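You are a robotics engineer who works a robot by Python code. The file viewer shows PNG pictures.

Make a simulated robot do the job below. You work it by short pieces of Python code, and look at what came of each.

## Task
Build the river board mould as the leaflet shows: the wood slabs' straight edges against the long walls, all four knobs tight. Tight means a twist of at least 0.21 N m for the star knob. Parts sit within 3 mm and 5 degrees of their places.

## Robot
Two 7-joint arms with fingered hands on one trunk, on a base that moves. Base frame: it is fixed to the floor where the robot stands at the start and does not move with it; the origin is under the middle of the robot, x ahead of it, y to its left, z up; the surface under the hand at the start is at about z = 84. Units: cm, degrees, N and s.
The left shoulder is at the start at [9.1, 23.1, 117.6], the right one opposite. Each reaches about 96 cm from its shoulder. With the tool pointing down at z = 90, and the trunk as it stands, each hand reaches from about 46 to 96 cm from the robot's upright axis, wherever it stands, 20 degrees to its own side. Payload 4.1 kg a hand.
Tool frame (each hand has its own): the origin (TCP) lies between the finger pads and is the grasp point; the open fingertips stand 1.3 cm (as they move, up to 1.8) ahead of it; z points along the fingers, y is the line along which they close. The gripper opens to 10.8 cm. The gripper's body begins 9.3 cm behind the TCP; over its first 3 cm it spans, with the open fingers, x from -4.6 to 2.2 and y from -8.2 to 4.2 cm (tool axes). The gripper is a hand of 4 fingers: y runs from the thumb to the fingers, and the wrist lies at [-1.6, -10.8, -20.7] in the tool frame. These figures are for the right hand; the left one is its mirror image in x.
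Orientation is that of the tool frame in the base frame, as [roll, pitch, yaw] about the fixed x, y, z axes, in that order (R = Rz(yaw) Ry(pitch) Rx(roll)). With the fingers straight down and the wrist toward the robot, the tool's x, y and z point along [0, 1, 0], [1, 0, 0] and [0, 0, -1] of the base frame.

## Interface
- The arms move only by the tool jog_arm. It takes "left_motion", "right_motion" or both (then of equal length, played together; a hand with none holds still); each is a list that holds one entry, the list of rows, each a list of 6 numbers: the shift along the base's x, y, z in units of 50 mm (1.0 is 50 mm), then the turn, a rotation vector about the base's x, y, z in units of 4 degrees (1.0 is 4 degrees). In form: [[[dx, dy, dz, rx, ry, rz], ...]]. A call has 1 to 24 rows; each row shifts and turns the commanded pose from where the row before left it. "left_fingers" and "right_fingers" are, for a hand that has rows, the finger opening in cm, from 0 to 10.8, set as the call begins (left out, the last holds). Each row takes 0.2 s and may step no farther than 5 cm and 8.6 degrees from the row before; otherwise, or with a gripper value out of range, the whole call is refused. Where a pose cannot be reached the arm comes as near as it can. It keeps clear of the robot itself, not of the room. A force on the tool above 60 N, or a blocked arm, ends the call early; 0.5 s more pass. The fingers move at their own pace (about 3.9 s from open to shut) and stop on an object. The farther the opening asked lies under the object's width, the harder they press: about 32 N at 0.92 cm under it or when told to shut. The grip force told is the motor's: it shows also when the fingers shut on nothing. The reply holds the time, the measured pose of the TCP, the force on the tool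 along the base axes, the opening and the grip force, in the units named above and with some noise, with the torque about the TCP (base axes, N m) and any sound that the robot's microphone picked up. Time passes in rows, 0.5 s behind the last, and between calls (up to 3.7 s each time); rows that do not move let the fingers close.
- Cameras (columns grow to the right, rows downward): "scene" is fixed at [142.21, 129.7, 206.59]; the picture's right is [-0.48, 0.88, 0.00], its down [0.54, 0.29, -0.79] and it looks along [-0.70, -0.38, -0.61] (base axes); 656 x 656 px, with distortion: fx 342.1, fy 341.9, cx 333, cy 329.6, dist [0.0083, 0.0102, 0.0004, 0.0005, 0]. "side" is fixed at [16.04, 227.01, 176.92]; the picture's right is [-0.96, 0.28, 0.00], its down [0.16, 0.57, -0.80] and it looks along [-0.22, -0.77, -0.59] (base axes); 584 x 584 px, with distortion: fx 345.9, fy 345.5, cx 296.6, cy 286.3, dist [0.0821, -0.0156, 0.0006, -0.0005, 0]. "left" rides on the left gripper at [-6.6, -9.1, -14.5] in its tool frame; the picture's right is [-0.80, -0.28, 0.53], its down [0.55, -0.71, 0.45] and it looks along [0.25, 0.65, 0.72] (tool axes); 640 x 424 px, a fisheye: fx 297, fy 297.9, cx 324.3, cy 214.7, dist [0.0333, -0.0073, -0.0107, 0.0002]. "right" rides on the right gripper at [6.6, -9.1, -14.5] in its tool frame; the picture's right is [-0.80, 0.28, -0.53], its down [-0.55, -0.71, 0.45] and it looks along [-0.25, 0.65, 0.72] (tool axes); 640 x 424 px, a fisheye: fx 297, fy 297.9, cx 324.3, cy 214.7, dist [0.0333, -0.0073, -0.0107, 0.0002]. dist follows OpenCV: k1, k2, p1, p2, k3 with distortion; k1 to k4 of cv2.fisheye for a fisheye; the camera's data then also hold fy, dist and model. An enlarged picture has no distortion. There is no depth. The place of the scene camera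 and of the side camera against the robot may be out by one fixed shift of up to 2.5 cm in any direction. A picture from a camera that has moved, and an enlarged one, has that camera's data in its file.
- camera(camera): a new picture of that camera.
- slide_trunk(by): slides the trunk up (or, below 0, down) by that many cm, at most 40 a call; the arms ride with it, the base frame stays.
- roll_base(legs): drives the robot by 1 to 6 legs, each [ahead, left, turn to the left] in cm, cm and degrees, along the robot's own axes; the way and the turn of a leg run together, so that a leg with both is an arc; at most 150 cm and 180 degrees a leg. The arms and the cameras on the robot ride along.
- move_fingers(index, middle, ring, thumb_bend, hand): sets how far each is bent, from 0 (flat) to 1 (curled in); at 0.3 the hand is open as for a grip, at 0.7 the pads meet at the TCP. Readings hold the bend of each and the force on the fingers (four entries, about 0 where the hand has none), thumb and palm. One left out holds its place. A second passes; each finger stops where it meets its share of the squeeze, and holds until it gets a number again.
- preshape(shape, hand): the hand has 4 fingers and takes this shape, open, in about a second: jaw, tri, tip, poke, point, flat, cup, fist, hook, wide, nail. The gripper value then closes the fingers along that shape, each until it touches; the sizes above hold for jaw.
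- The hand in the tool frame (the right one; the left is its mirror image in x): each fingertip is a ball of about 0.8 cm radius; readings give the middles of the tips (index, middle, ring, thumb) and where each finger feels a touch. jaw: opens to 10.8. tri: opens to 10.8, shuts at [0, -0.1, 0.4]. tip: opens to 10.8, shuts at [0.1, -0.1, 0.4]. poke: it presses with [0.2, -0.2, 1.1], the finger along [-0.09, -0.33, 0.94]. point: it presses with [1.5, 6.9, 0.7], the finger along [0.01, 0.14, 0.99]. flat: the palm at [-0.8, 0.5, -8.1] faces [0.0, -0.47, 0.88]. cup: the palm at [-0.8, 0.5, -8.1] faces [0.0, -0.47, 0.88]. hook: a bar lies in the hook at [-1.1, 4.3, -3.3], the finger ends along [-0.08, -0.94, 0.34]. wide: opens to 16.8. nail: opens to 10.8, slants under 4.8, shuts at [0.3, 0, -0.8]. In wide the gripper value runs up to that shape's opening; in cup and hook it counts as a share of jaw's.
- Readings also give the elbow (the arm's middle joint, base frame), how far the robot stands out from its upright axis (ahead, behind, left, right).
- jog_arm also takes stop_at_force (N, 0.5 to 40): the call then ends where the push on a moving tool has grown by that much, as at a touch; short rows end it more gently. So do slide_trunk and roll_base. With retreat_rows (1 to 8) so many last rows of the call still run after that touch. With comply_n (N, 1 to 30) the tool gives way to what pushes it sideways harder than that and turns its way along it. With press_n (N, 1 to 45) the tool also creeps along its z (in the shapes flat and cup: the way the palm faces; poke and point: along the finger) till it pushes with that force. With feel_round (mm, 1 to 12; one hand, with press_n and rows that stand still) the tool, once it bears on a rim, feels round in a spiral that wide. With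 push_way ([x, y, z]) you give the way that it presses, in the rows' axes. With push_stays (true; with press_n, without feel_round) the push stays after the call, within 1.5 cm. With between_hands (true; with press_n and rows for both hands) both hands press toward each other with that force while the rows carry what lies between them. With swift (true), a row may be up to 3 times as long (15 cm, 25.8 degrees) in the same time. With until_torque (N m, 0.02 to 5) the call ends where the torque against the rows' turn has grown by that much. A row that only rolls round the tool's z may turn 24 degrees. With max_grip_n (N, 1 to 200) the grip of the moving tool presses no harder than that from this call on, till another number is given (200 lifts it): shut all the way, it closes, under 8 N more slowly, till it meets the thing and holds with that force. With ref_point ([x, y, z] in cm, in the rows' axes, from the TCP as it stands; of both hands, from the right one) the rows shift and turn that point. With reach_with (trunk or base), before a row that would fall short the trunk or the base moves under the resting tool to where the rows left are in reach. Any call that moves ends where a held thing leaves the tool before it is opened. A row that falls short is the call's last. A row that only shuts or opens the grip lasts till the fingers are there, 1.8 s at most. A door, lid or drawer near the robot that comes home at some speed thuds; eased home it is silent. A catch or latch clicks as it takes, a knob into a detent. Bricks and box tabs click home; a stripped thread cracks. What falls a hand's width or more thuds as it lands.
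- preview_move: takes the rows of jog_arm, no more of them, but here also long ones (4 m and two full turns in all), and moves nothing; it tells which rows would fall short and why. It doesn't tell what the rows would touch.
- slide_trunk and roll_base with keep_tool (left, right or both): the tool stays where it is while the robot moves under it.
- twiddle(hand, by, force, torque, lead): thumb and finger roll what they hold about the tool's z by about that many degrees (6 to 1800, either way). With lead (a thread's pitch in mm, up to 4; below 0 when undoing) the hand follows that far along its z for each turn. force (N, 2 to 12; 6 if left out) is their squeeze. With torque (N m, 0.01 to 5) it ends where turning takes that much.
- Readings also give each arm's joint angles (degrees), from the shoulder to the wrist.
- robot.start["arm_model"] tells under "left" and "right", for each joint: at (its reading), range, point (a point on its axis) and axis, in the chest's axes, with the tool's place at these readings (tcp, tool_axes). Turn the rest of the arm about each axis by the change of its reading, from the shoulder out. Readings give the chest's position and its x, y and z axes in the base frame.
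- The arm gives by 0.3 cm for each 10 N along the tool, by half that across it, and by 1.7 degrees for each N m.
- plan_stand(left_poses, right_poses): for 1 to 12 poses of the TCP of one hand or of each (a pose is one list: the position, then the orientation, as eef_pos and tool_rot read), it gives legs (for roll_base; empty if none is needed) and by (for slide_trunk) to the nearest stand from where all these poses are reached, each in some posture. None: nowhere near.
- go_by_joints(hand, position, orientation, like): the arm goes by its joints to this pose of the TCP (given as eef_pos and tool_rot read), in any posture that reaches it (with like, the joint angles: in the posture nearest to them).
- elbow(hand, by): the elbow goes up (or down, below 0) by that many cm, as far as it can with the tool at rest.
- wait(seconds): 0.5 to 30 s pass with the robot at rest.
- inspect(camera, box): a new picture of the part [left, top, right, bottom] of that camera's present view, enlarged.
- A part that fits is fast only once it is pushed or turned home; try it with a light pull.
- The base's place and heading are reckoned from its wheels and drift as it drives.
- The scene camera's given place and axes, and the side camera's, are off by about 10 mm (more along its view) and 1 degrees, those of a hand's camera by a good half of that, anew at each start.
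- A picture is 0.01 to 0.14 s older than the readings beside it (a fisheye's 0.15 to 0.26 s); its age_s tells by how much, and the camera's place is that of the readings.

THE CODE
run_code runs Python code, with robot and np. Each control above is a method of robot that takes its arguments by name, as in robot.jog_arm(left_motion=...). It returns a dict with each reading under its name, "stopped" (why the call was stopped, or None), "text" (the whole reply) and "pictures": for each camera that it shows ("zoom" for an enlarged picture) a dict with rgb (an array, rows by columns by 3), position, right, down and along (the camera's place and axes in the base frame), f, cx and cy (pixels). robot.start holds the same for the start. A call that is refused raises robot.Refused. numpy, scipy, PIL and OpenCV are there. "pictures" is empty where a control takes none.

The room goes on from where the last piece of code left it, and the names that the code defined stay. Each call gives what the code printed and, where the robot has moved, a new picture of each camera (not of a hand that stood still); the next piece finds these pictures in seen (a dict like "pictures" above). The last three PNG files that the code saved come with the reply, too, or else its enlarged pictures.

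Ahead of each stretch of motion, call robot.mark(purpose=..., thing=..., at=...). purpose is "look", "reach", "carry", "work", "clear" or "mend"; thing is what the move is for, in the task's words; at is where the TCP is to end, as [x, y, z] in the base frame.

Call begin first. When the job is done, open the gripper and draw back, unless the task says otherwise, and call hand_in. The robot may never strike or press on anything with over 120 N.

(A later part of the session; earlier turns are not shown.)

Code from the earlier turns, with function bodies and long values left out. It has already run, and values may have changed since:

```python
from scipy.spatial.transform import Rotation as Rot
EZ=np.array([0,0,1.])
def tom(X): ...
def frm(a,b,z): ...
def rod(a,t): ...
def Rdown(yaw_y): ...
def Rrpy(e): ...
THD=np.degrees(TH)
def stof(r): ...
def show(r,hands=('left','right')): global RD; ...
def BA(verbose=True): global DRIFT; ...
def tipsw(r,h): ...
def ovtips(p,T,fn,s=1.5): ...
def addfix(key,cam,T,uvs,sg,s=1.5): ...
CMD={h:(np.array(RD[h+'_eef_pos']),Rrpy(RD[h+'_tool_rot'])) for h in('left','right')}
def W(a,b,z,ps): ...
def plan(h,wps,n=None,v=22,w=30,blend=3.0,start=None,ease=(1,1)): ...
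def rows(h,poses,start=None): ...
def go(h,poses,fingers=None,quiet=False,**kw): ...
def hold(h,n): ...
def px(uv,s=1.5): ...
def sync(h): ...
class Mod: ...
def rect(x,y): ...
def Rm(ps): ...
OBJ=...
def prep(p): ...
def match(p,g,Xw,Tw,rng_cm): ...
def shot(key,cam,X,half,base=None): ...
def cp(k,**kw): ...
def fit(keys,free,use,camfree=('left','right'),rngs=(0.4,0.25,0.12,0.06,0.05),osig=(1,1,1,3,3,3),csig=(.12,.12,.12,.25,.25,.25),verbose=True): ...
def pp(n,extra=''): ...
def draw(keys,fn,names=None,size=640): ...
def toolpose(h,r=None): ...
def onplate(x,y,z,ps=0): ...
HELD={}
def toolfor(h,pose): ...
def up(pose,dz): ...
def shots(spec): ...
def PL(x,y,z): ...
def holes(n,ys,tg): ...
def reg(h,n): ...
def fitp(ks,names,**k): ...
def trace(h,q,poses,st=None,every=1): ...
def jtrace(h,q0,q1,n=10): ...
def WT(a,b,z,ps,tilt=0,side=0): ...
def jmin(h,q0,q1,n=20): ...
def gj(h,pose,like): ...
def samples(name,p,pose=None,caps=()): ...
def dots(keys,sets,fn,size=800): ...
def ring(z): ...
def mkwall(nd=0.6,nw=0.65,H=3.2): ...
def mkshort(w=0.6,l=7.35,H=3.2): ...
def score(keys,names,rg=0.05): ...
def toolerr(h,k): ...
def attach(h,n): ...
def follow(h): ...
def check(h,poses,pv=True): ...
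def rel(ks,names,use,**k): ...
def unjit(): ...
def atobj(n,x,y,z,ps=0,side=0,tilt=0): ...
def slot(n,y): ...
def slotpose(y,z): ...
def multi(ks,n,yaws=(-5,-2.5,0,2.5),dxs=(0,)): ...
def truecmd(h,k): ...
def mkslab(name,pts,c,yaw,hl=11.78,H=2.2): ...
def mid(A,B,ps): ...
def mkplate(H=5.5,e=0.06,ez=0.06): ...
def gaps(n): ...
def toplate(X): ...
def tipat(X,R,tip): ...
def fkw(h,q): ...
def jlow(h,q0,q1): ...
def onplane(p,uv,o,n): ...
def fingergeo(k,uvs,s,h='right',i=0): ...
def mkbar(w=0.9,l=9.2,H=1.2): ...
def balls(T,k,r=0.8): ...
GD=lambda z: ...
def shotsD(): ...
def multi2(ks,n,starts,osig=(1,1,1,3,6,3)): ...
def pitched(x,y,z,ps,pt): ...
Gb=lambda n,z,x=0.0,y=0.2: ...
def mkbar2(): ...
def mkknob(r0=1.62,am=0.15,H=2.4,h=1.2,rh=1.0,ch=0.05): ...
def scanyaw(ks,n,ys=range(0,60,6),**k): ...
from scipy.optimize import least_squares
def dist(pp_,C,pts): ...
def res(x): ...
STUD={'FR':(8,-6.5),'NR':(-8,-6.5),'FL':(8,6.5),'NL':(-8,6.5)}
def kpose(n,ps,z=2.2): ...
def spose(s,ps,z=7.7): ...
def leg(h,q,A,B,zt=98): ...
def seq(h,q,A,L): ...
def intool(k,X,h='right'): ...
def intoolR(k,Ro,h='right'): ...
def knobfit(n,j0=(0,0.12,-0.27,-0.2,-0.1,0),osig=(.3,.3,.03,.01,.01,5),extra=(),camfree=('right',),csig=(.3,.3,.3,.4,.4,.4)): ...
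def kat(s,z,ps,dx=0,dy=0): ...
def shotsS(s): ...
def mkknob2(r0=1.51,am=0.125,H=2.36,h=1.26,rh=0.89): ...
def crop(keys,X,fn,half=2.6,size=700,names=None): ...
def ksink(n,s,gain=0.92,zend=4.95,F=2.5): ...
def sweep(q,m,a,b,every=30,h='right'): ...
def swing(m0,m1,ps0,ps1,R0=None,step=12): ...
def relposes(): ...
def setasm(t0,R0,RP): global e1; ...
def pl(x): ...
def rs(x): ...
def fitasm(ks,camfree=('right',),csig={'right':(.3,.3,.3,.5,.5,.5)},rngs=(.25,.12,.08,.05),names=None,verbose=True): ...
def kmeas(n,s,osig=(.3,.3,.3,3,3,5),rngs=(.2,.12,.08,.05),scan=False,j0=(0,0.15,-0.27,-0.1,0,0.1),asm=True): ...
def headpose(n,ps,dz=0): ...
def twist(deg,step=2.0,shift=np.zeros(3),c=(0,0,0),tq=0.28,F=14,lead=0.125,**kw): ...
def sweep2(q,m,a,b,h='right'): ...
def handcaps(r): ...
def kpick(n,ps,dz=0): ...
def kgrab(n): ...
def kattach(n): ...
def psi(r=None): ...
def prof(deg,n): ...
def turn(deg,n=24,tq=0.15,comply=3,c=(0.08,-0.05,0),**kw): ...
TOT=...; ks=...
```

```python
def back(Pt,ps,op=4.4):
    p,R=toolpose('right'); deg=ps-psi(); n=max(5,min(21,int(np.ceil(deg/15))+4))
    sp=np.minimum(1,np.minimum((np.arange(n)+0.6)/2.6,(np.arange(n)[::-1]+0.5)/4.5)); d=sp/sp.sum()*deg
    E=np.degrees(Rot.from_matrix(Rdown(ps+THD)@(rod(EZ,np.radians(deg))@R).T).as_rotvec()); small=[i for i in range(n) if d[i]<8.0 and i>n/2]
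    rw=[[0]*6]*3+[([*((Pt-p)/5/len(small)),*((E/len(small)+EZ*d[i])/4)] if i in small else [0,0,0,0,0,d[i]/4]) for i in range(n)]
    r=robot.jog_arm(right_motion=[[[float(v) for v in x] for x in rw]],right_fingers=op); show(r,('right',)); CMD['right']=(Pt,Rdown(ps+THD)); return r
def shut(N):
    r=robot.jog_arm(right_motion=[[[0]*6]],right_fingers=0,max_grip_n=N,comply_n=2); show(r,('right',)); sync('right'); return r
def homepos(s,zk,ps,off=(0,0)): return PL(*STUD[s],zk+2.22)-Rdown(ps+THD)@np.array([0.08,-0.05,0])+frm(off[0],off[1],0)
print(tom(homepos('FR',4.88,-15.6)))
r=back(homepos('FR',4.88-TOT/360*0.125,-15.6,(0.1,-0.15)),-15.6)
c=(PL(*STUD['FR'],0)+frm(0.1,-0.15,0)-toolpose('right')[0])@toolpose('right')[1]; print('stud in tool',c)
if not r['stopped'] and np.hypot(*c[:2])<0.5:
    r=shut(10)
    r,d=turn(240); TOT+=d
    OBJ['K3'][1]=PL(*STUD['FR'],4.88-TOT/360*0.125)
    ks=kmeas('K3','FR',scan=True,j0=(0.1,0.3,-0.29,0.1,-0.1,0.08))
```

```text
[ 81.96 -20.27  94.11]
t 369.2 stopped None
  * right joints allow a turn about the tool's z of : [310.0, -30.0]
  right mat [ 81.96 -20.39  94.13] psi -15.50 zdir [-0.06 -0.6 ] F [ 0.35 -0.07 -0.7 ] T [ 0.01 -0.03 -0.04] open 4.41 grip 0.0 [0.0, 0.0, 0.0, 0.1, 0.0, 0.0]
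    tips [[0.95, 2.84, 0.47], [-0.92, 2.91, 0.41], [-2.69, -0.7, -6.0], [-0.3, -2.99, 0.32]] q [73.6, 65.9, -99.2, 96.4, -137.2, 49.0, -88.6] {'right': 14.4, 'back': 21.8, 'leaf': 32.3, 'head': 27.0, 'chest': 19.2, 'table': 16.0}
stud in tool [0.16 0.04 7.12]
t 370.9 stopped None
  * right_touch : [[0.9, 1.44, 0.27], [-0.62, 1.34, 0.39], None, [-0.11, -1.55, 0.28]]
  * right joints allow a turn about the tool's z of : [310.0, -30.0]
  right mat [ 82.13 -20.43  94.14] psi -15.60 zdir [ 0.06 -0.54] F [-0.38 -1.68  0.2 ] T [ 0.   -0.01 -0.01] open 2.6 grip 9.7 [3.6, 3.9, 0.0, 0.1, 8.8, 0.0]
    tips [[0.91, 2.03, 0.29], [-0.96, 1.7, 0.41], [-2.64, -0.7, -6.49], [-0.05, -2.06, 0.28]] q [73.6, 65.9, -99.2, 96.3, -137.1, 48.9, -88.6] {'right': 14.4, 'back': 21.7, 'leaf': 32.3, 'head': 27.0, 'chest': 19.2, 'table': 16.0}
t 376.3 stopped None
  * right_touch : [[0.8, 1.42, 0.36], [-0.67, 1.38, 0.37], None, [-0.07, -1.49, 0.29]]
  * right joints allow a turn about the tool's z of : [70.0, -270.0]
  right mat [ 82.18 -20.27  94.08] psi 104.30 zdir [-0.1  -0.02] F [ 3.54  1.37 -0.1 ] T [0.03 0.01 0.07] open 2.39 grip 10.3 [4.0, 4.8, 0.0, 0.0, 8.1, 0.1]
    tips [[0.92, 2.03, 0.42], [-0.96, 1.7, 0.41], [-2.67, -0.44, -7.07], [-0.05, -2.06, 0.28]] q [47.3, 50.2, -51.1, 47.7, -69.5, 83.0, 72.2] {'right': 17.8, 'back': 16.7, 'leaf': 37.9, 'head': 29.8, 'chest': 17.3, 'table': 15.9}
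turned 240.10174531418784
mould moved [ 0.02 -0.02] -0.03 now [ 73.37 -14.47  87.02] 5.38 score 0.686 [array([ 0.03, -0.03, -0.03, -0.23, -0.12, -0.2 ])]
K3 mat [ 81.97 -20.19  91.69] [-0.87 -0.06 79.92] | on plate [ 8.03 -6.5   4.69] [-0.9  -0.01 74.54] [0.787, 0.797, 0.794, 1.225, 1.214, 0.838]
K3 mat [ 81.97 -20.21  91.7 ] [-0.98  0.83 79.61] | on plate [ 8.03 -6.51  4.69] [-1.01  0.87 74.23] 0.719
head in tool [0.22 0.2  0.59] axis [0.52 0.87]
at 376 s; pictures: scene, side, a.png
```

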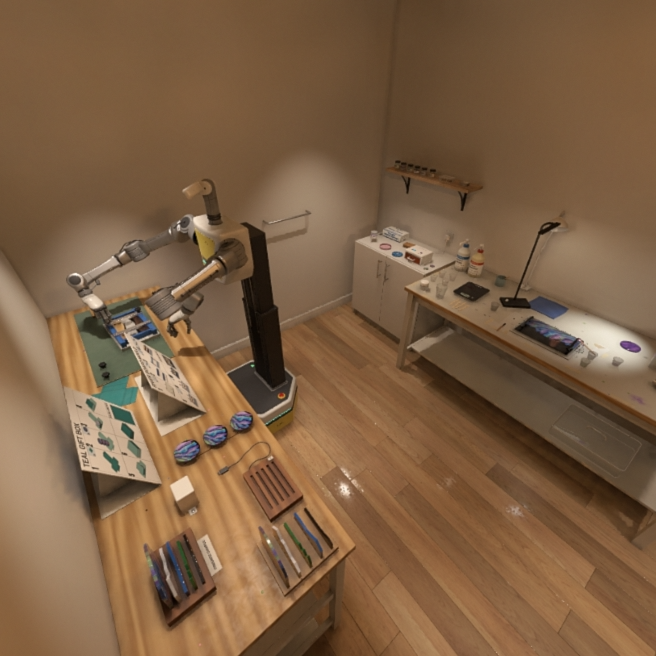

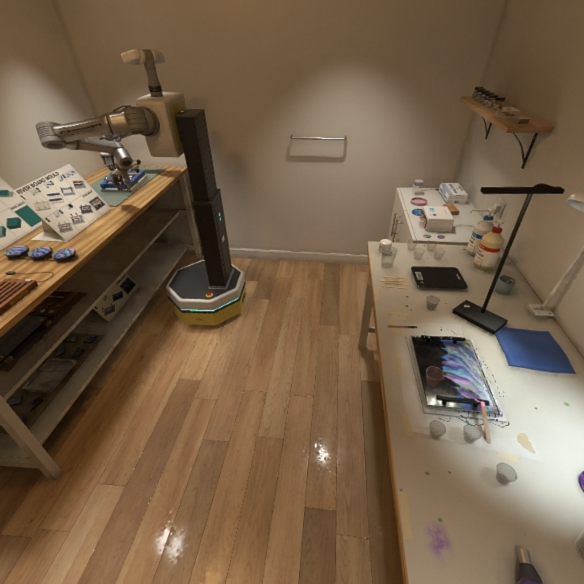

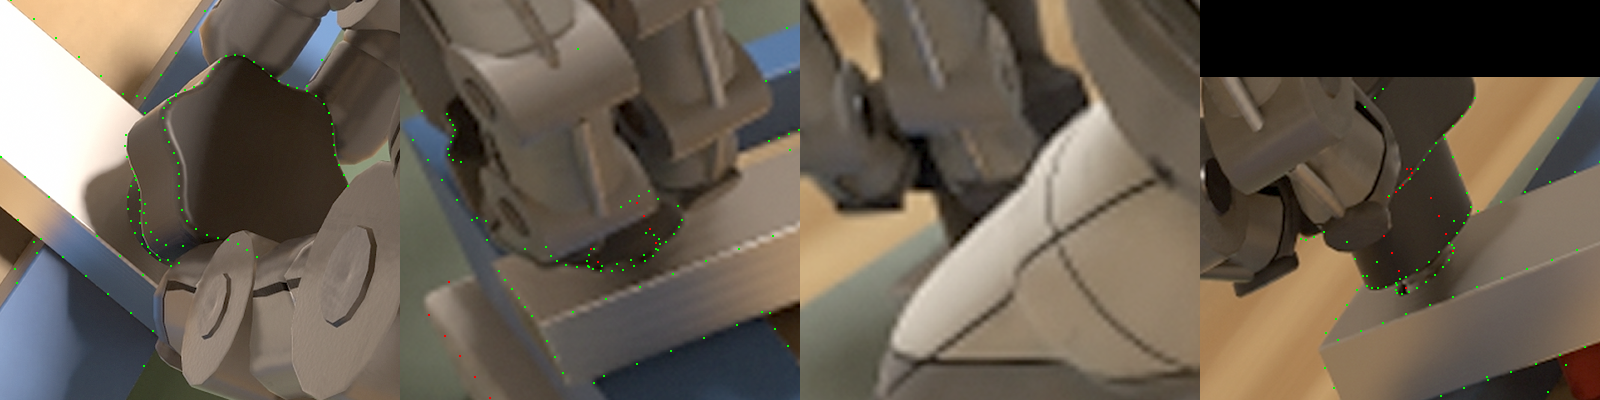

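```python
def homepos(s,zk,ps,off=(0,0)): return PL(*STUD[s],zk+2.1)-Rdown(ps+THD)@np.array([0.08,-0.05,0])+frm(off[0],off[1],0)
def strokes(k,s,ps,off,z0,deg=240):
    global TOT
    for i in range(k):
        r=back(homepos(s,z0-TOT/360*0.125,ps,off),ps)
        p,R=toolpose('right'); c=(PL(*STUD[s],0)+frm(*off,0)-p)@Rdown(ps+THD); print('stud in tool',c)
        if r['stopped'] or np.hypot(*c[:2])>0.55: return False
        r=shut(10); f=r['right_finger forces']
        if min(f[0],f[1])<0.8: return False
        r,d=turn(deg); TOT+=d
        if r['stopped'] or np.linalg.norm(r['right_contact_force'])>9: return False
    return True
print(strokes(3,'FR',-15.6,(0.12,-0.17),4.88),TOT)
OBJ['K3'][1]=PL(*STUD['FR'],4.88-TOT/360*0.125)
ks=kmeas('K3','FR',scan=True,j0=(0.1,0.1,-0.15,0.0,-0.1,0.0))
```

```text
t 382.5 stopped None
  * right joints allow a turn about the tool's z of : [310.0, -30.0]
  right mat [ 82.07 -20.41  93.74] psi -15.00 zdir [-0.23 -0.46] F [-0.27  0.65 -0.4 ] T [-0.02 -0.01 -0.04] open 4.42 grip 0.1 [0.0, 0.0, 0.1, 0.0, 0.0, 0.1]
    tips [[0.94, 2.89, 0.44], [-0.93, 2.97, 0.47], [-2.68, -0.8, -5.98], [-0.28, -3.02, 0.26]] q [74.0, 65.6, -100.2, 95.9, -137.1, 48.0, -88.5] {'right': 14.5, 'back': 21.7, 'leaf': 32.4, 'head': 26.9, 'chest': 19.1, 'table': 15.8}
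stud in tool [ 0.04 -0.02  6.73]
t 384.2 stopped None
  * right_touch : [[0.87, 1.41, 0.36], [-0.69, 1.5, 0.37], None, [0.03, -1.56, 0.33]]
  * right joints allow a turn about the tool's z of : [310.0, -30.0]
  right mat [ 82.05 -20.43  93.76] psi -15.30 zdir [-0.2  -0.36] F [-0.2 -1.6  0.2] T [ 0.02 -0.    0.02] open 2.48 grip 7.0 [2.6, 3.9, 0.0, 0.0, 6.3, 0.0]
    tips [[1.0, 2.03, 0.35], [-0.87, 1.95, 0.44], [-2.68, -0.83, -6.4], [-0.06, -2.13, 0.38]] q [74.0, 65.7, -100.2, 96.1, -137.1, 48.1, -88.3] {'right': 14.4, 'back': 21.7, 'leaf': 32.4, 'head': 26.9, 'chest': 19.1, 'table': 15.8}
t 389.5 stopped None
  * right_touch : [[0.75, 1.41, 0.43], [-0.61, 1.45, 0.38], None, [0.0, -1.48, 0.22]]
  * right joints allow a turn about the tool's z of : [70.0, -280.0]
  right mat [ 82.15 -20.1   93.68] psi 104.20 zdir [-0.29 -0.49] F [3.98 1.12 0.4 ] T [ 0.04 -0.01  0.02] open 2.51 grip 9.6 [3.2, 5.7, 0.0, 0.0, 8.4, 0.1]
    tips [[1.0, 2.03, 0.35], [-0.87, 1.95, 0.44], [-2.73, -0.4, -7.09], [-0.06, -2.13, 0.38]] q [47.6, 50.2, -52.2, 47.7, -69.1, 82.5, 72.4] {'right': 17.9, 'back': 16.7, 'leaf': 37.7, 'head': 29.7, 'chest': 17.3, 'table': 15.6}
turned 240.4965093237758
t 396.5 stopped None
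  * right joints allow a turn about the tool's z of : [310.0, -30.0]
  right mat [ 81.94 -20.52  93.84] psi -15.40 zdir [-0.3  -0.33] F [ 0.76 -0.01  0.6 ] T [0.   0.02 0.01] open 4.46 grip 0.1 [0.0, 0.0, 0.0, 0.0, 0.0, 0.0]
    tips [[0.92, 2.95, 0.43], [-1.04, 3.01, 0.42], [-2.72, -0.76, -5.95], [-0.26, -3.07, 0.32]] q [74.4, 65.7, -100.6, 96.0, -136.8, 47.9, -88.3] {'right': 14.5, 'back': 21.6, 'leaf': 32.4, 'head': 26.8, 'chest': 19.1, 'table': 15.9}
stud in tool [0.18 0.08 6.83]
t 398.2 stopped None
  * right_touch : [[0.91, 1.41, 0.38], [-0.5, 1.35, 0.41], None, [0.0, -1.51, 0.36]]
  * right joints allow a turn about the tool's z of : [310.0, -30.0]
  right mat [ 81.93 -20.56  93.82] psi -15.60 zdir [-0.34 -0.11] F [-0.88 -0.48 -0.5 ] T [ 0.    0.02 -0.05] open 2.33 grip 7.1 [3.9, 2.3, 0.1, 0.1, 6.4, 0.1]
    tips [[0.96, 1.91, 0.38], [-1.01, 1.85, 0.37], [-2.66, -0.7, -6.41], [-0.03, -2.17, 0.27]] q [74.3, 65.7, -100.6, 96.0, -136.8, 47.9, -88.1] {'right': 14.5, 'back': 21.7, 'leaf': 32.5, 'head': 26.9, 'chest': 19.1, 'table': 15.9}
t 403.4 stopped None
  * right_touch : [[0.77, 1.32, 0.36], [-0.6, 1.31, 0.42], None, [0.05, -1.45, 0.28]]
  * right joints allow a turn about the tool's z of : [70.0, -280.0]
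  right mat [ 82.31 -20.22  93.77] psi 104.60 zdir [-0.24 -0.27] F [ 4.45  1.54 -0.5 ] T [-0.02 -0.01  0.02] open 2.33 grip 10.3 [5.6, 3.6, 0.0, 0.0, 8.9, 0.0]
    tips [[0.96, 1.91, 0.38], [-0.95, 1.6, 0.39], [-2.66, -0.51, -7.12], [-0.03, -2.17, 0.27]] q [47.9, 50.1, -52.6, 47.2, -68.7, 82.8, 71.8] {'right': 18.0, 'back': 16.7, 'leaf': 37.7, 'head': 29.7, 'chest': 17.2, 'table': 15.7}
turned 239.7979055979862
t 409.3 stopped None
  * right joints allow a turn about the tool's z of : [310.0, -30.0]
  right mat [ 81.92 -20.42  93.71] psi -15.40 zdir [-0.42 -0.4 ] F [-0.28 -0.88  0.6 ] T [-0.03  0.04 -0.03] open 4.33 grip 0.1 [0.0, 0.0, 0.0, 0.0, 0.0, 0.0]
    tips [[1.02, 2.94, 0.35], [-1.06, 3.0, 0.35], [-2.72, -0.67, -5.97], [-0.29, -2.94, 0.3]] q [74.6, 65.5, -101.1, 95.8, -136.7, 47.8, -88.1] {'right': 14.7, 'back': 21.7, 'leaf': 32.4, 'head': 26.8, 'chest': 19.1, 'table': 15.8}
stud in tool [0.09 0.13 6.7 ]
t 411.2 stopped None
  * right_touch : [[0.69, 1.39, 0.49], [-0.56, 1.53, 0.4], None, [0.0, -1.52, 0.28]]
  * right joints allow a turn about the tool's z of : [310.0, -40.0]
  right mat [ 81.89 -20.45  93.71] psi -15.70 zdir [-0.4 -0.3] F [ 0.09 -1.26  1.6 ] T [0.   0.   0.02] open 2.37 grip 7.9 [3.8, 2.2, 0.1, 0.1, 6.3, 0.0]
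    tips [[0.89, 2.05, 0.51], [-1.03, 1.88, 0.38], [-2.69, -0.63, -6.59], [-0.12, -2.08, 0.2]] q [74.5, 65.5, -101.0, 95.8, -136.7, 47.8, -87.9] {'right': 14.7, 'back': 21.7, 'leaf': 32.3, 'head': 26.8, 'chest': 19.1, 'table': 15.8}
t 416.4 stopped None
  * right_touch : [[0.82, 1.31, 0.38], [-0.49, 1.43, 0.28], None, [0.06, -1.53, 0.27]]
  * right joints allow a turn about the tool's z of : [70.0, -280.0]
  right mat [ 82.19 -20.38  93.69] psi 104.40 zdir [-0.36 -0.61] F [3.89 0.54 0.2 ] T [ 0.01 -0.03  0.01] open 2.44 grip 9.8 [5.0, 4.0, 0.0, 0.0, 9.5, 0.1]
    tips [[0.94, 1.91, 0.33], [-0.9, 1.73, 0.24], [-2.74, -0.55, -7.14], [-0.12, -2.08, 0.2]] q [48.0, 50.2, -53.0, 47.2, -68.6, 82.4, 72.0] {'right': 17.9, 'back': 16.8, 'leaf': 37.8, 'head': 29.7, 'chest': 17.2, 'table': 15.8}
turned 239.8935422242671
True 1200.388480758893
mould moved [-0.03  0.03] -0.03 now [ 73.35 -14.45  87.02] 5.35 score 0.683 [array([ 0.3 ,  0.29, -0.18,  1.03, -0.78, -1.53])]
K3 mat [ 81.95 -20.16  91.44] [-1.13 -0.24 90.14] | on plate [ 8.03 -6.49  4.44] [-1.15 -0.19 84.78] [0.854, 0.837, 0.843, 1.087, 1.201, 1.066]
K3 mat [ 81.94 -20.18  91.45] [-0.78  0.51 90.15] | on plate [ 8.02 -6.51  4.44] [-0.8   0.56 84.8 ] 0.767
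head in tool [0.24 0.31 0.61] axis [0.98 0.25]
at 416 s; pictures: scene, right, side, a.png
```

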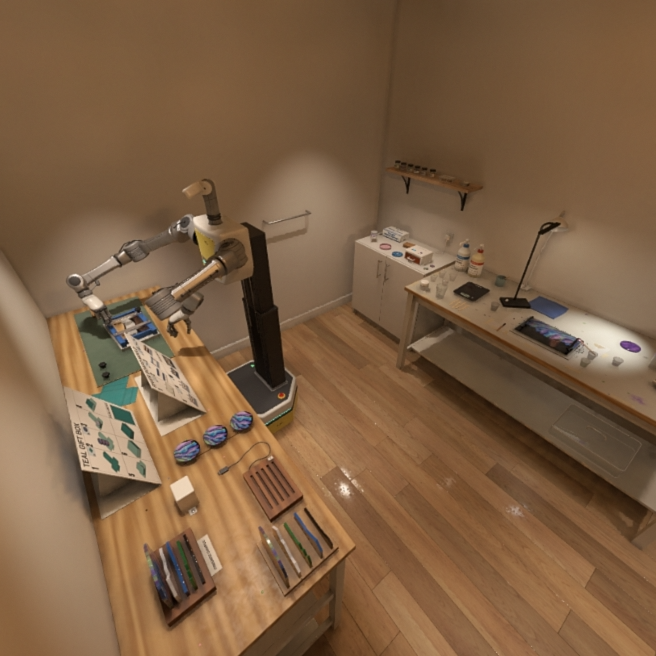

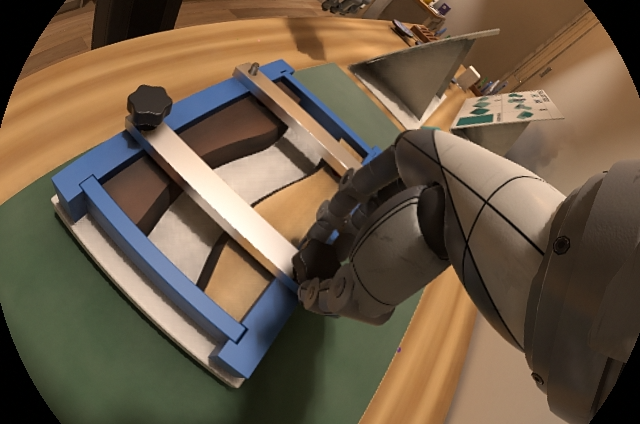

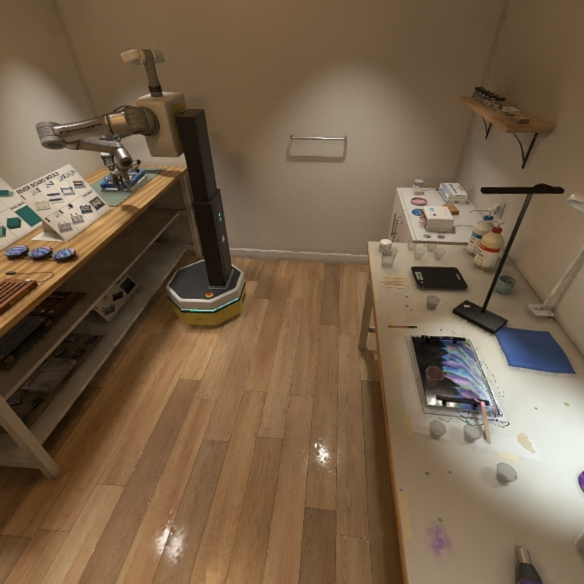

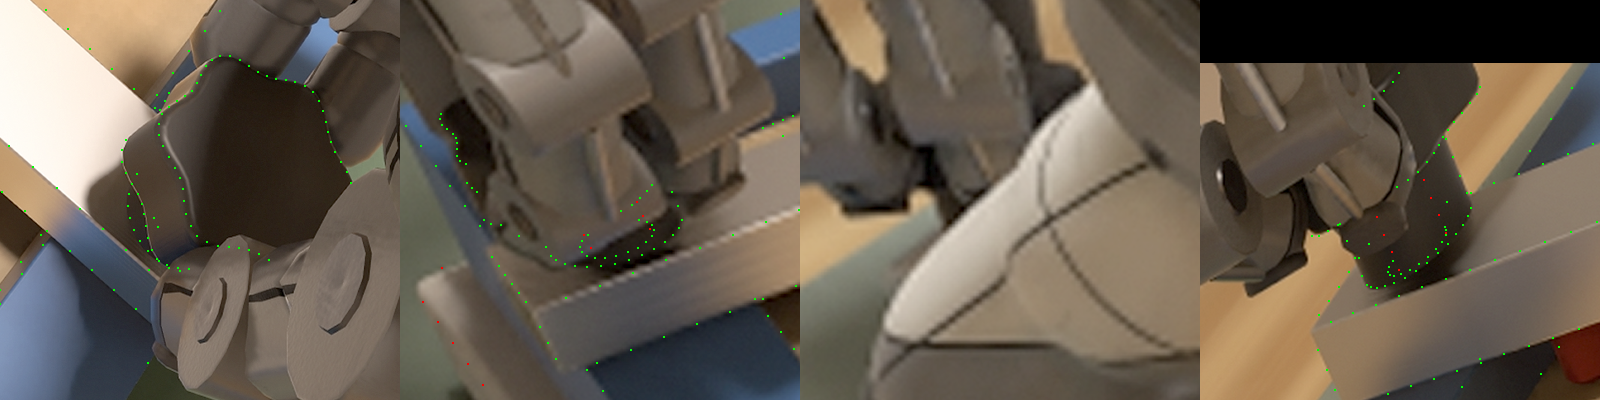

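```python
r=back(homepos('FR',4.42,-15.6,(0.17,-0.17)),-15.6)
r=shut(10)
r,d=turn(215,tq=0.1); TOT+=d; print(TOT)
OBJ['K3'][1]=PL(*STUD['FR'],4.38)
ks=kmeas('K3','FR',scan=True,j0=(0.1,0.2,-0.2,0.0,-0.1,0.0))
```

```text
t 422.3 stopped None
  * right joints allow a turn about the tool's z of : [310.0, -40.0]
  right mat [ 81.87 -20.33  93.57] psi -15.50 zdir [-0.06 -0.6 ] F [-1.12  0.61 -0.5 ] T [-0.01 -0.02  0.  ] open 4.34 grip 0.1 [0.0, 0.1, 0.0, 0.1, 0.0, 0.0]
    tips [[1.0, 3.01, 0.37], [-0.97, 2.95, 0.5], [-2.67, -0.76, -5.98], [-0.17, -2.93, 0.23]] q [74.5, 65.0, -101.2, 95.9, -137.7, 48.1, -87.1] {'right': 14.9, 'back': 21.6, 'leaf': 32.1, 'head': 26.8, 'chest': 19.0, 'table': 15.6}
t 424.0 stopped None
  * right_touch : [[0.91, 1.28, 0.43], [-0.59, 1.47, 0.43], None, [0.06, -1.57, 0.29]]
  * right joints allow a turn about the tool's z of : [310.0, -120.0]
  right mat [ 81.86 -20.39  93.53] psi -15.70 zdir [ 0.06 -0.54] F [ 0.05 -1.93 -0.3 ] T [ 0.   -0.01  0.03] open 2.5 grip 9.8 [4.4, 3.9, 0.1, 0.0, 8.5, 0.0]
    tips [[0.95, 1.82, 0.37], [-0.97, 1.88, 0.48], [-2.78, -0.66, -6.4], [-0.1, -2.08, 0.32]] q [74.4, 65.1, -101.2, 95.9, -137.8, 48.2, -86.8] {'right': 14.8, 'back': 21.6, 'leaf': 32.2, 'head': 26.8, 'chest': 19.0, 'table': 15.5}
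t 429.4 stopped None
  * right_touch : [[0.87, 1.27, 0.41], [-0.59, 1.31, 0.35], None, [0.12, -1.6, 0.26]]
  * right joints allow a turn about the tool's z of : [100.0, -330.0]
  right mat [ 81.99 -20.27  93.37] psi 129.30 zdir [0.18 0.41] F [ 1.87 -0.84  0.4 ] T [-0.03 -0.01  0.04] open 2.37 grip 10.1 [4.3, 3.6, 0.0, 0.0, 9.4, 0.0]
    tips [[0.95, 1.82, 0.37], [-1.05, 1.72, 0.41], [-2.84, -0.48, -7.13], [-0.1, -2.08, 0.32]] q [54.7, 44.1, -58.5, 34.8, -72.7, 96.2, 47.5] {'right': 21.3, 'back': 13.0, 'leaf': 37.7, 'head': 27.8, 'chest': 15.8, 'table': 15.5}
turned 215.00034905645754
1415.3888298153504
mould moved [-0.02 -0.05] 0.1 now [ 73.32 -14.5   87.02] 5.45 score 0.698 [array([-0.  ,  0.3 , -0.07,  0.26,  0.12,  0.08])]
K3 mat [ 81.95 -20.22  91.37] [ -1.12   0.68 115.2 ] | on plate [ 8.04 -6.51  4.36] [ -1.12   0.73 109.75] [1.185, 0.946, 0.749, 0.744, 0.754, 1.231]
K3 mat [ 81.94 -20.21  91.37] [ -0.98   0.37 115.22] | on plate [ 8.03 -6.5   4.36] [ -0.97   0.42 109.77] 0.709
head in tool [0.16 0.27 0.13] axis [0.52 1.16]
at 429 s; pictures: scene, right, side, a.png
```

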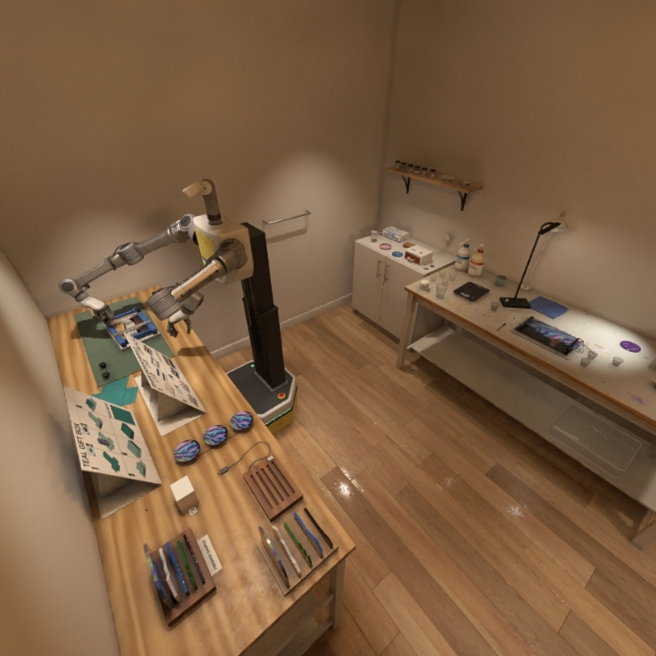

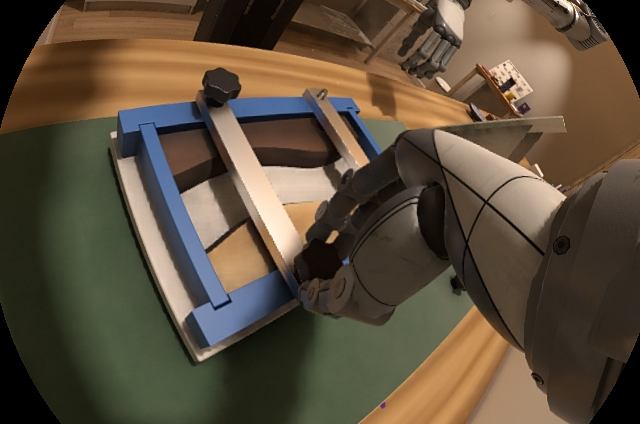

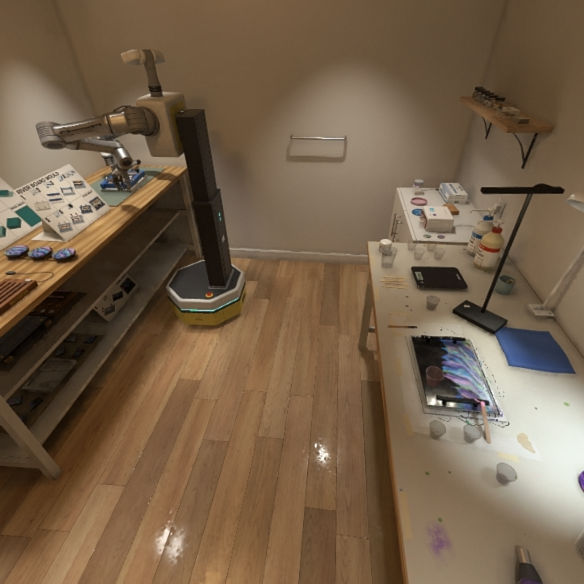

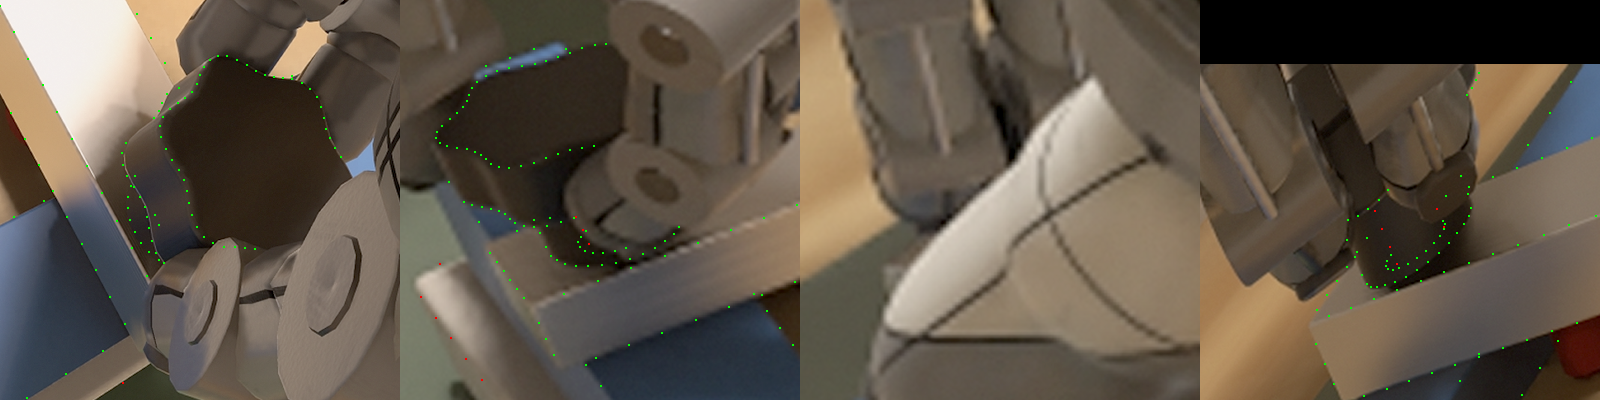

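```python
st=stof(RD); sweep2(np.array(RD['right_joint angles']),tom(CMD['right'][0]),psi(),psi()-62)
def tighten(deg,n=22,tq=0.27,N=28,wait=2,comply=4):
    p,R=toolpose('right'); rw=[[0]*6]*wait+[[0,0,0,0,0,-deg/n/4]]*n; p0=psi()
    a=dict(right_motion=[rw],until_torque=tq,ref_point=(R@np.array((0.08,-0.05,0))).round(3).tolist(),right_fingers=0,max_grip_n=N)
    if comply: a['comply_n']=comply
    r=robot.jog_arm(**a); show(r,('right',)); sync('right'); print('turned',p0-psi()); return r,p0-psi()
r,d=tighten(60); TOT+=d
ks=kmeas('K3','FR',scan=True,j0=(0.1,0.2,-0.2,0.0,-0.1,0.0))
```

```text
-230->-292 err 0.01 margin 19 dq/5deg 5.8 {'right': 12.7, 'back': 12.9, 'leaf': 37.9, 'head': 27.8, 'chest': 15.7, 'table': 14.6} [ 37.  58. -48.  66. -71.  56. 108.]
t 434.7 stopped None
  * right_touch : [[0.88, 1.41, 0.3], [-0.61, 1.3, 0.38], None, [0.09, -1.56, 0.29]]
  * right joints allow a turn about the tool's z of : [40.0, -360.0]
  right mat [ 82.05 -20.45  93.41] psi 69.30 zdir [0.29 0.21] F [ 0.36 -2.67 -0.1 ] T [0.02 0.01 0.03] open 1.91 grip 28.0 [14.9, 12.1, 0.0, 0.0, 25.4, 0.0]
    tips [[0.95, 1.82, 0.37], [-1.05, 1.56, 0.4], [-2.84, -0.48, -7.13], [-0.12, -1.97, 0.32]] q [37.7, 58.2, -48.1, 65.9, -70.1, 56.8, 106.4] {'right': 12.6, 'back': 21.2, 'leaf': 38.8, 'head': 31.9, 'chest': 19.2, 'table': 15.1}
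turned 60.00034905273594
mould moved [-0.06  0.04] -0.02 now [ 73.26 -14.46  87.02] 5.43 score 0.692 [array([-0.03, -0.1 , -0.11, -0.12, -0.08, -0.64])]
K3 mat [ 81.86 -20.17  91.38] [  0.16   1.07 115.67] | on plate [ 8.02 -6.5   4.37] [  0.16   1.12 110.23] [0.9, 0.894, 0.867, 1.207, 1.186, 0.912]
K3 mat [ 81.87 -20.17  91.38] [  0.1    0.96 115.27] | on plate [ 8.02 -6.5   4.37] [  0.1    1.01 109.84] 0.742
head in tool [0.21 0.26 0.33] axis [-0.01  0.73]
at 435 s; pictures: scene, right, side, a.png
```

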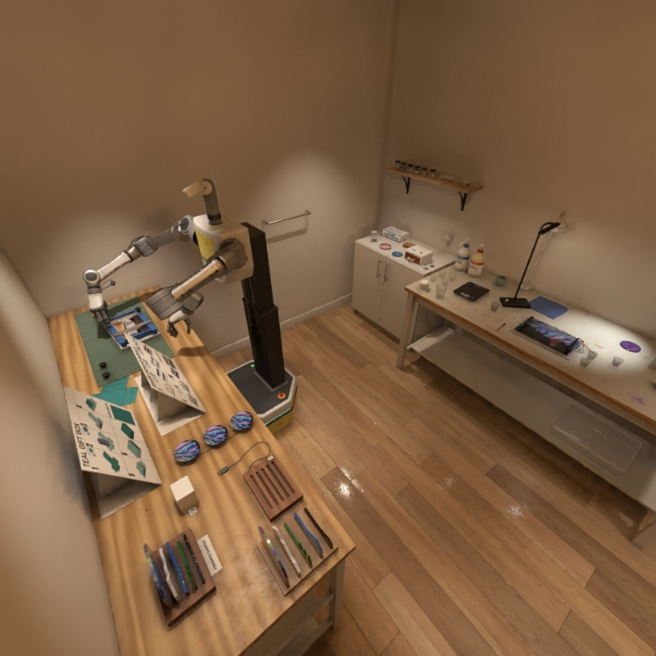

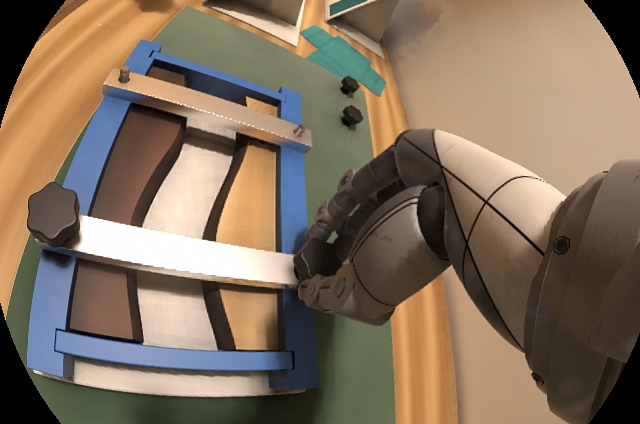

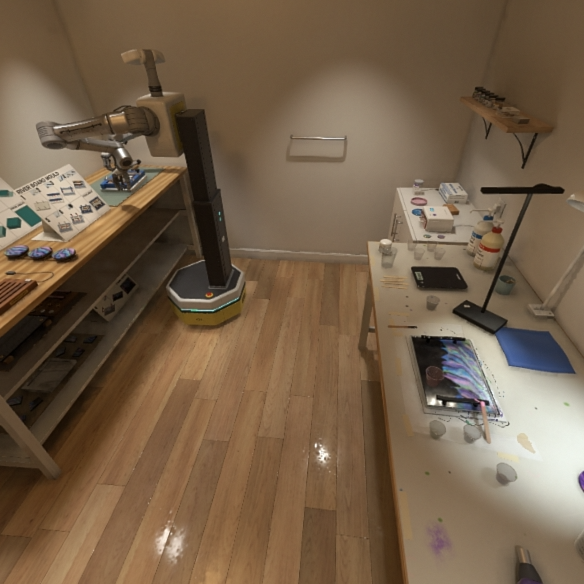

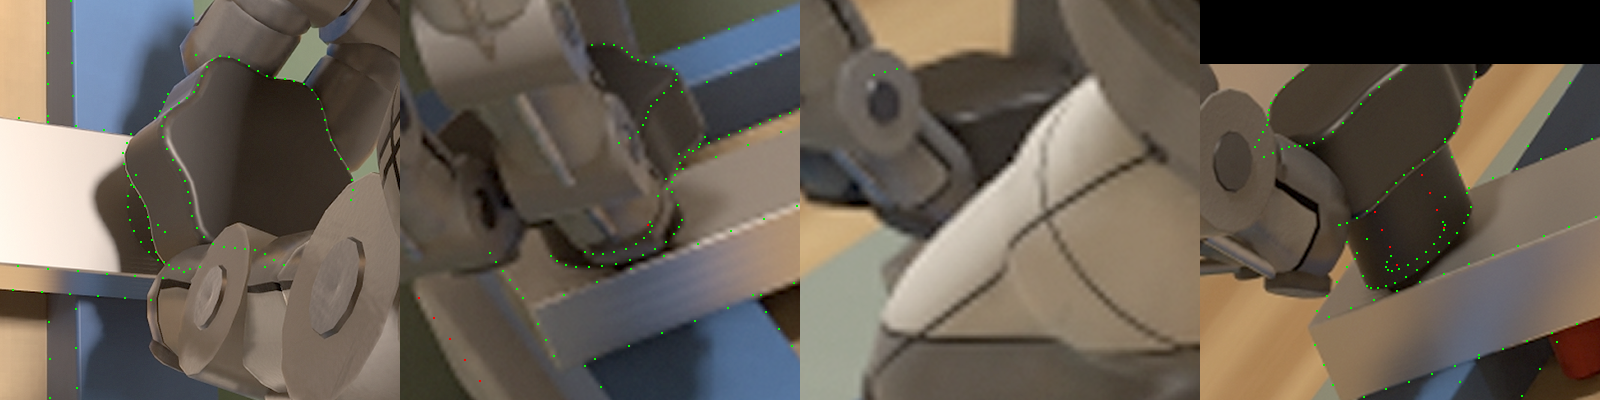

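```python
def back(Pt,ps,op=4.4,wait=3):
    p,R=toolpose('right'); deg=ps-psi(); n=max(5,min(24-wait,int(np.ceil(deg/15))+4))
    sp=np.minimum(1,np.minimum((np.arange(n)+0.6)/2.6,(np.arange(n)[::-1]+0.5)/4.5)); d=sp/sp.sum()*deg
    E=np.degrees(Rot.from_matrix(Rdown(ps+THD)@(rod(EZ,np.radians(deg))@R).T).as_rotvec()); small=[i for i in range(n) if d[i]<8.0 and i>n/2]
    rw=[[0]*6]*wait+[([*((Pt-p)/5/len(small)),*((E/len(small)+EZ*d[i])/4)] if i in small else [0,0,0,0,0,d[i]/4]) for i in range(n)]
    r=robot.jog_arm(right_motion=[[[float(v) for v in x] for x in rw]],right_fingers=op); show(r,('right',)); CMD['right']=(Pt,Rdown(ps+THD)); return r
r=back(homepos('FR',4.42,-30,(0.17,-0.17)),-30,wait=4)
r=shut(26)
r,d=tighten(110,n=24,wait=0,N=26,tq=0.25); TOT+=d; print(TOT)
ks=kmeas('K3','FR',scan=True,j0=(0.1,0.2,-0.2,0.0,-0.1,0.0))
```

```text
t 441.0 stopped None
  * right joints allow a turn about the tool's z of : [300.0, -130.0]
  right mat [ 82.02 -20.28  93.7 ] psi -29.80 zdir [-0.36 -0.02] F [-0.21  0.24  0.5 ] T [ 0.01  0.   -0.01] open 4.27 grip 0.1 [0.0, 0.0, 0.0, 0.1, 0.1, 0.0]
    tips [[0.96, 2.97, 0.43], [-1.02, 3.02, 0.41], [-2.76, -0.82, -6.03], [-0.24, -2.99, 0.33]] q [75.0, 62.1, -100.4, 94.8, -134.9, 58.4, -76.0] {'right': 16.2, 'back': 22.0, 'leaf': 30.6, 'head': 26.3, 'chest': 18.5, 'table': 15.8}
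t 442.7 stopped None
  * right_touch : [[0.78, 1.35, 0.4], [-0.83, 1.38, 0.39], None, [0.0, -1.51, 0.4]]
  * right joints allow a turn about the tool's z of : [300.0, -130.0]
  right mat [ 81.97 -20.27  93.69] psi -30.00 zdir [-0.32 -0.16] F [-2.03  0.45  0.3 ] T [-0.01  0.01  0.03] open 2.22 grip 21.2 [7.9, 7.4, 0.0, 0.1, 18.3, 0.1]
    tips [[1.05, 1.78, 0.42], [-1.0, 1.91, 0.35], [-2.76, -0.65, -6.61], [-0.15, -2.06, 0.34]] q [74.9, 62.1, -100.4, 94.8, -134.9, 58.4, -75.8] {'right': 16.2, 'back': 22.1, 'leaf': 30.7, 'head': 26.3, 'chest': 18.5, 'table': 15.7}
t 447.2 stopped stopped in row 16 (right hand): the torque grew by the amount asked; the commanded pose is now the measured one
  * right_touch : [[0.8, 1.38, 0.42], [-0.76, 1.47, 0.37], None, [-0.14, -1.5, 0.27]]
  * right joints allow a turn about the tool's z of : [230.0, -200.0]
  * stopped in row 16 (right hand) : the torque grew by the amount asked; the commanded pose is now the measured one
  right mat [ 81.9  -20.23  93.67] psi -97.80 zdir [-0.3   0.04] F [ 0.89 -2.12  0.  ] T [ 0.   -0.01  0.17] open 2.08 grip 26.2 [12.7, 11.1, 0.1, 0.0, 22.8, 0.0]
    tips [[1.1, 1.79, 0.42], [-1.0, 1.91, 0.35], [-2.66, -0.53, -7.13], [-0.09, -2.01, 0.33]] q [71.6, 47.8, -90.8, 70.5, -112.1, 92.6, -38.5] {'right': 23.2, 'back': 16.4, 'leaf': 27.5, 'head': 25.0, 'chest': 16.2, 'table': 15.7}
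turned 67.79895280298055
1543.1881316710667
mould moved [0.01 0.03] 0.08 now [ 73.27 -14.43  87.02] 5.52 score 0.73 [array([-0.23,  0.32, -0.36, -0.07,  0.21, -0.23])]
K3 mat [ 81.89 -20.13  91.35] [ -0.27  -0.12 111.26] | on plate [ 8.03 -6.5   4.34] [ -0.27  -0.07 105.74] [0.723, 0.713, 1.084, 1.24, 0.753, 0.745]
K3 mat [ 81.9  -20.14  91.36] [ -0.4    0.13 111.02] | on plate [ 8.03 -6.51  4.35] [ -0.41   0.18 105.5 ] 0.688
head in tool [-0.06  0.46  0.56] axis [-1.04  0.17]
at 447 s; pictures: scene, right, side, a.png
```

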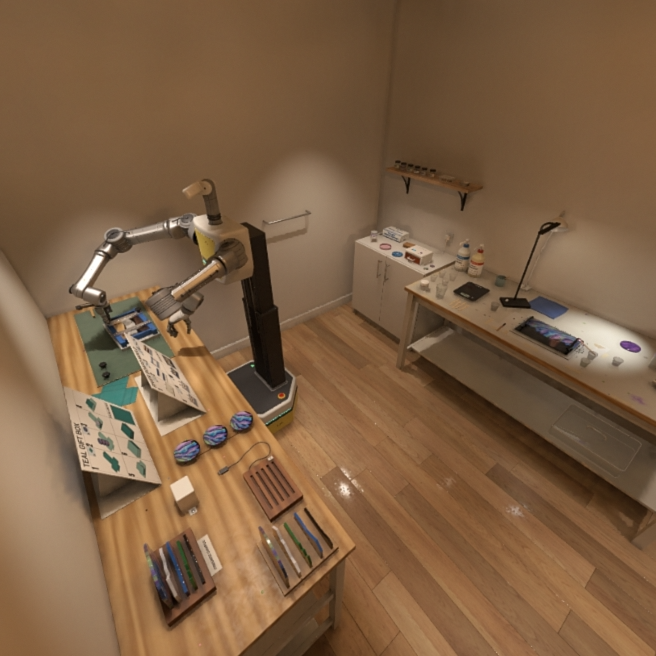

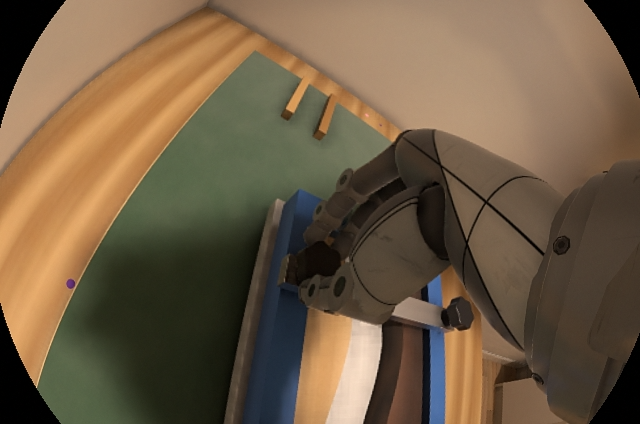

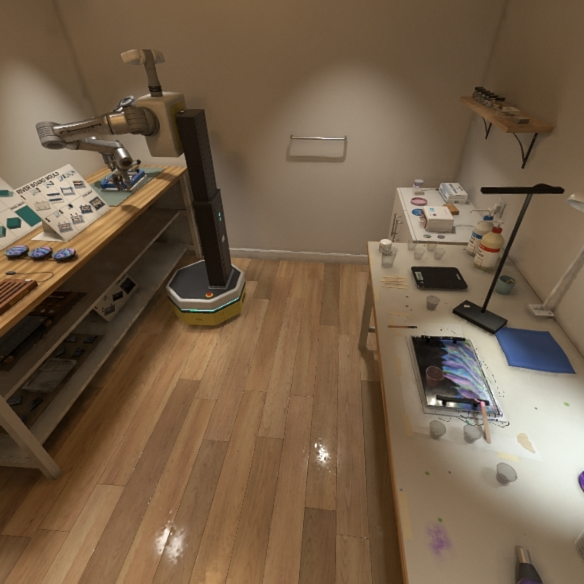

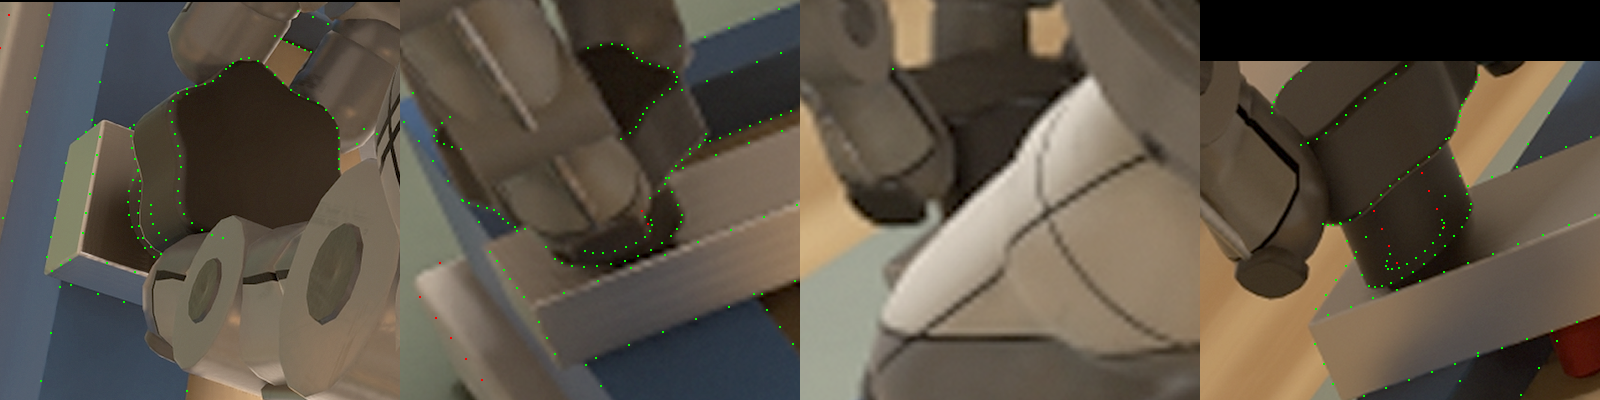

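```python
r=twist(20,1.0,c=(0.05,0,0),tq=0.15,F=12,lead=0)
ks=kmeas('K3','FR',j0=(-0.1,0.3,-0.3,0.0,0.1,-0.1),osig=(.1,.1,.3,1,1,8))
```

```text
t 452.0 stopped stopped in row 10 (right hand): the torque grew by the amount asked; the commanded pose is now the measured one
  * right_touch : [[0.73, 1.43, 0.43], [-0.82, 1.42, 0.35], None, [-0.07, -1.44, 0.23]]
  * right joints allow a turn about the tool's z of : [220.0, -210.0]
  * stopped in row 10 (right hand) : the torque grew by the amount asked; the commanded pose is now the measured one
  right mat [ 81.95 -20.27  93.63] psi -105.70 zdir [-0.21  0.37] F [-2.16 -0.8   0.3 ] T [-0.01  0.04  0.3 ] open 2.06 grip 25.5 [12.6, 11.4, 0.1, 0.1, 23.6, 0.0]
    tips [[1.1, 1.79, 0.42], [-1.0, 1.91, 0.35], [-2.66, -0.53, -7.13], [-0.09, -2.01, 0.33]] q [70.9, 46.4, -89.5, 66.1, -109.3, 94.8, -35.0] {'right': 23.9, 'back': 15.3, 'leaf': 27.7, 'head': 25.0, 'chest': 15.9, 'table': 15.7}
    cmd [ 81.95 -20.27  93.63]
mould moved [ 0.03 -0.03] 0.02 now [ 73.3  -14.46  87.02] 5.54 score 0.713 [array([-0.16,  0.26, -0.26,  0.02,  0.25,  0.04])]
K3 mat [ 81.93 -20.16  91.36] [ -0.46   0.1  104.53] | on plate [ 8.03 -6.5   4.35] [-0.47  0.15 99.  ] 0.661
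head in tool [-0.05  0.31  0.52] axis [-0.87  0.1 ]
at 452 s; pictures: scene, right, side, a.png
```

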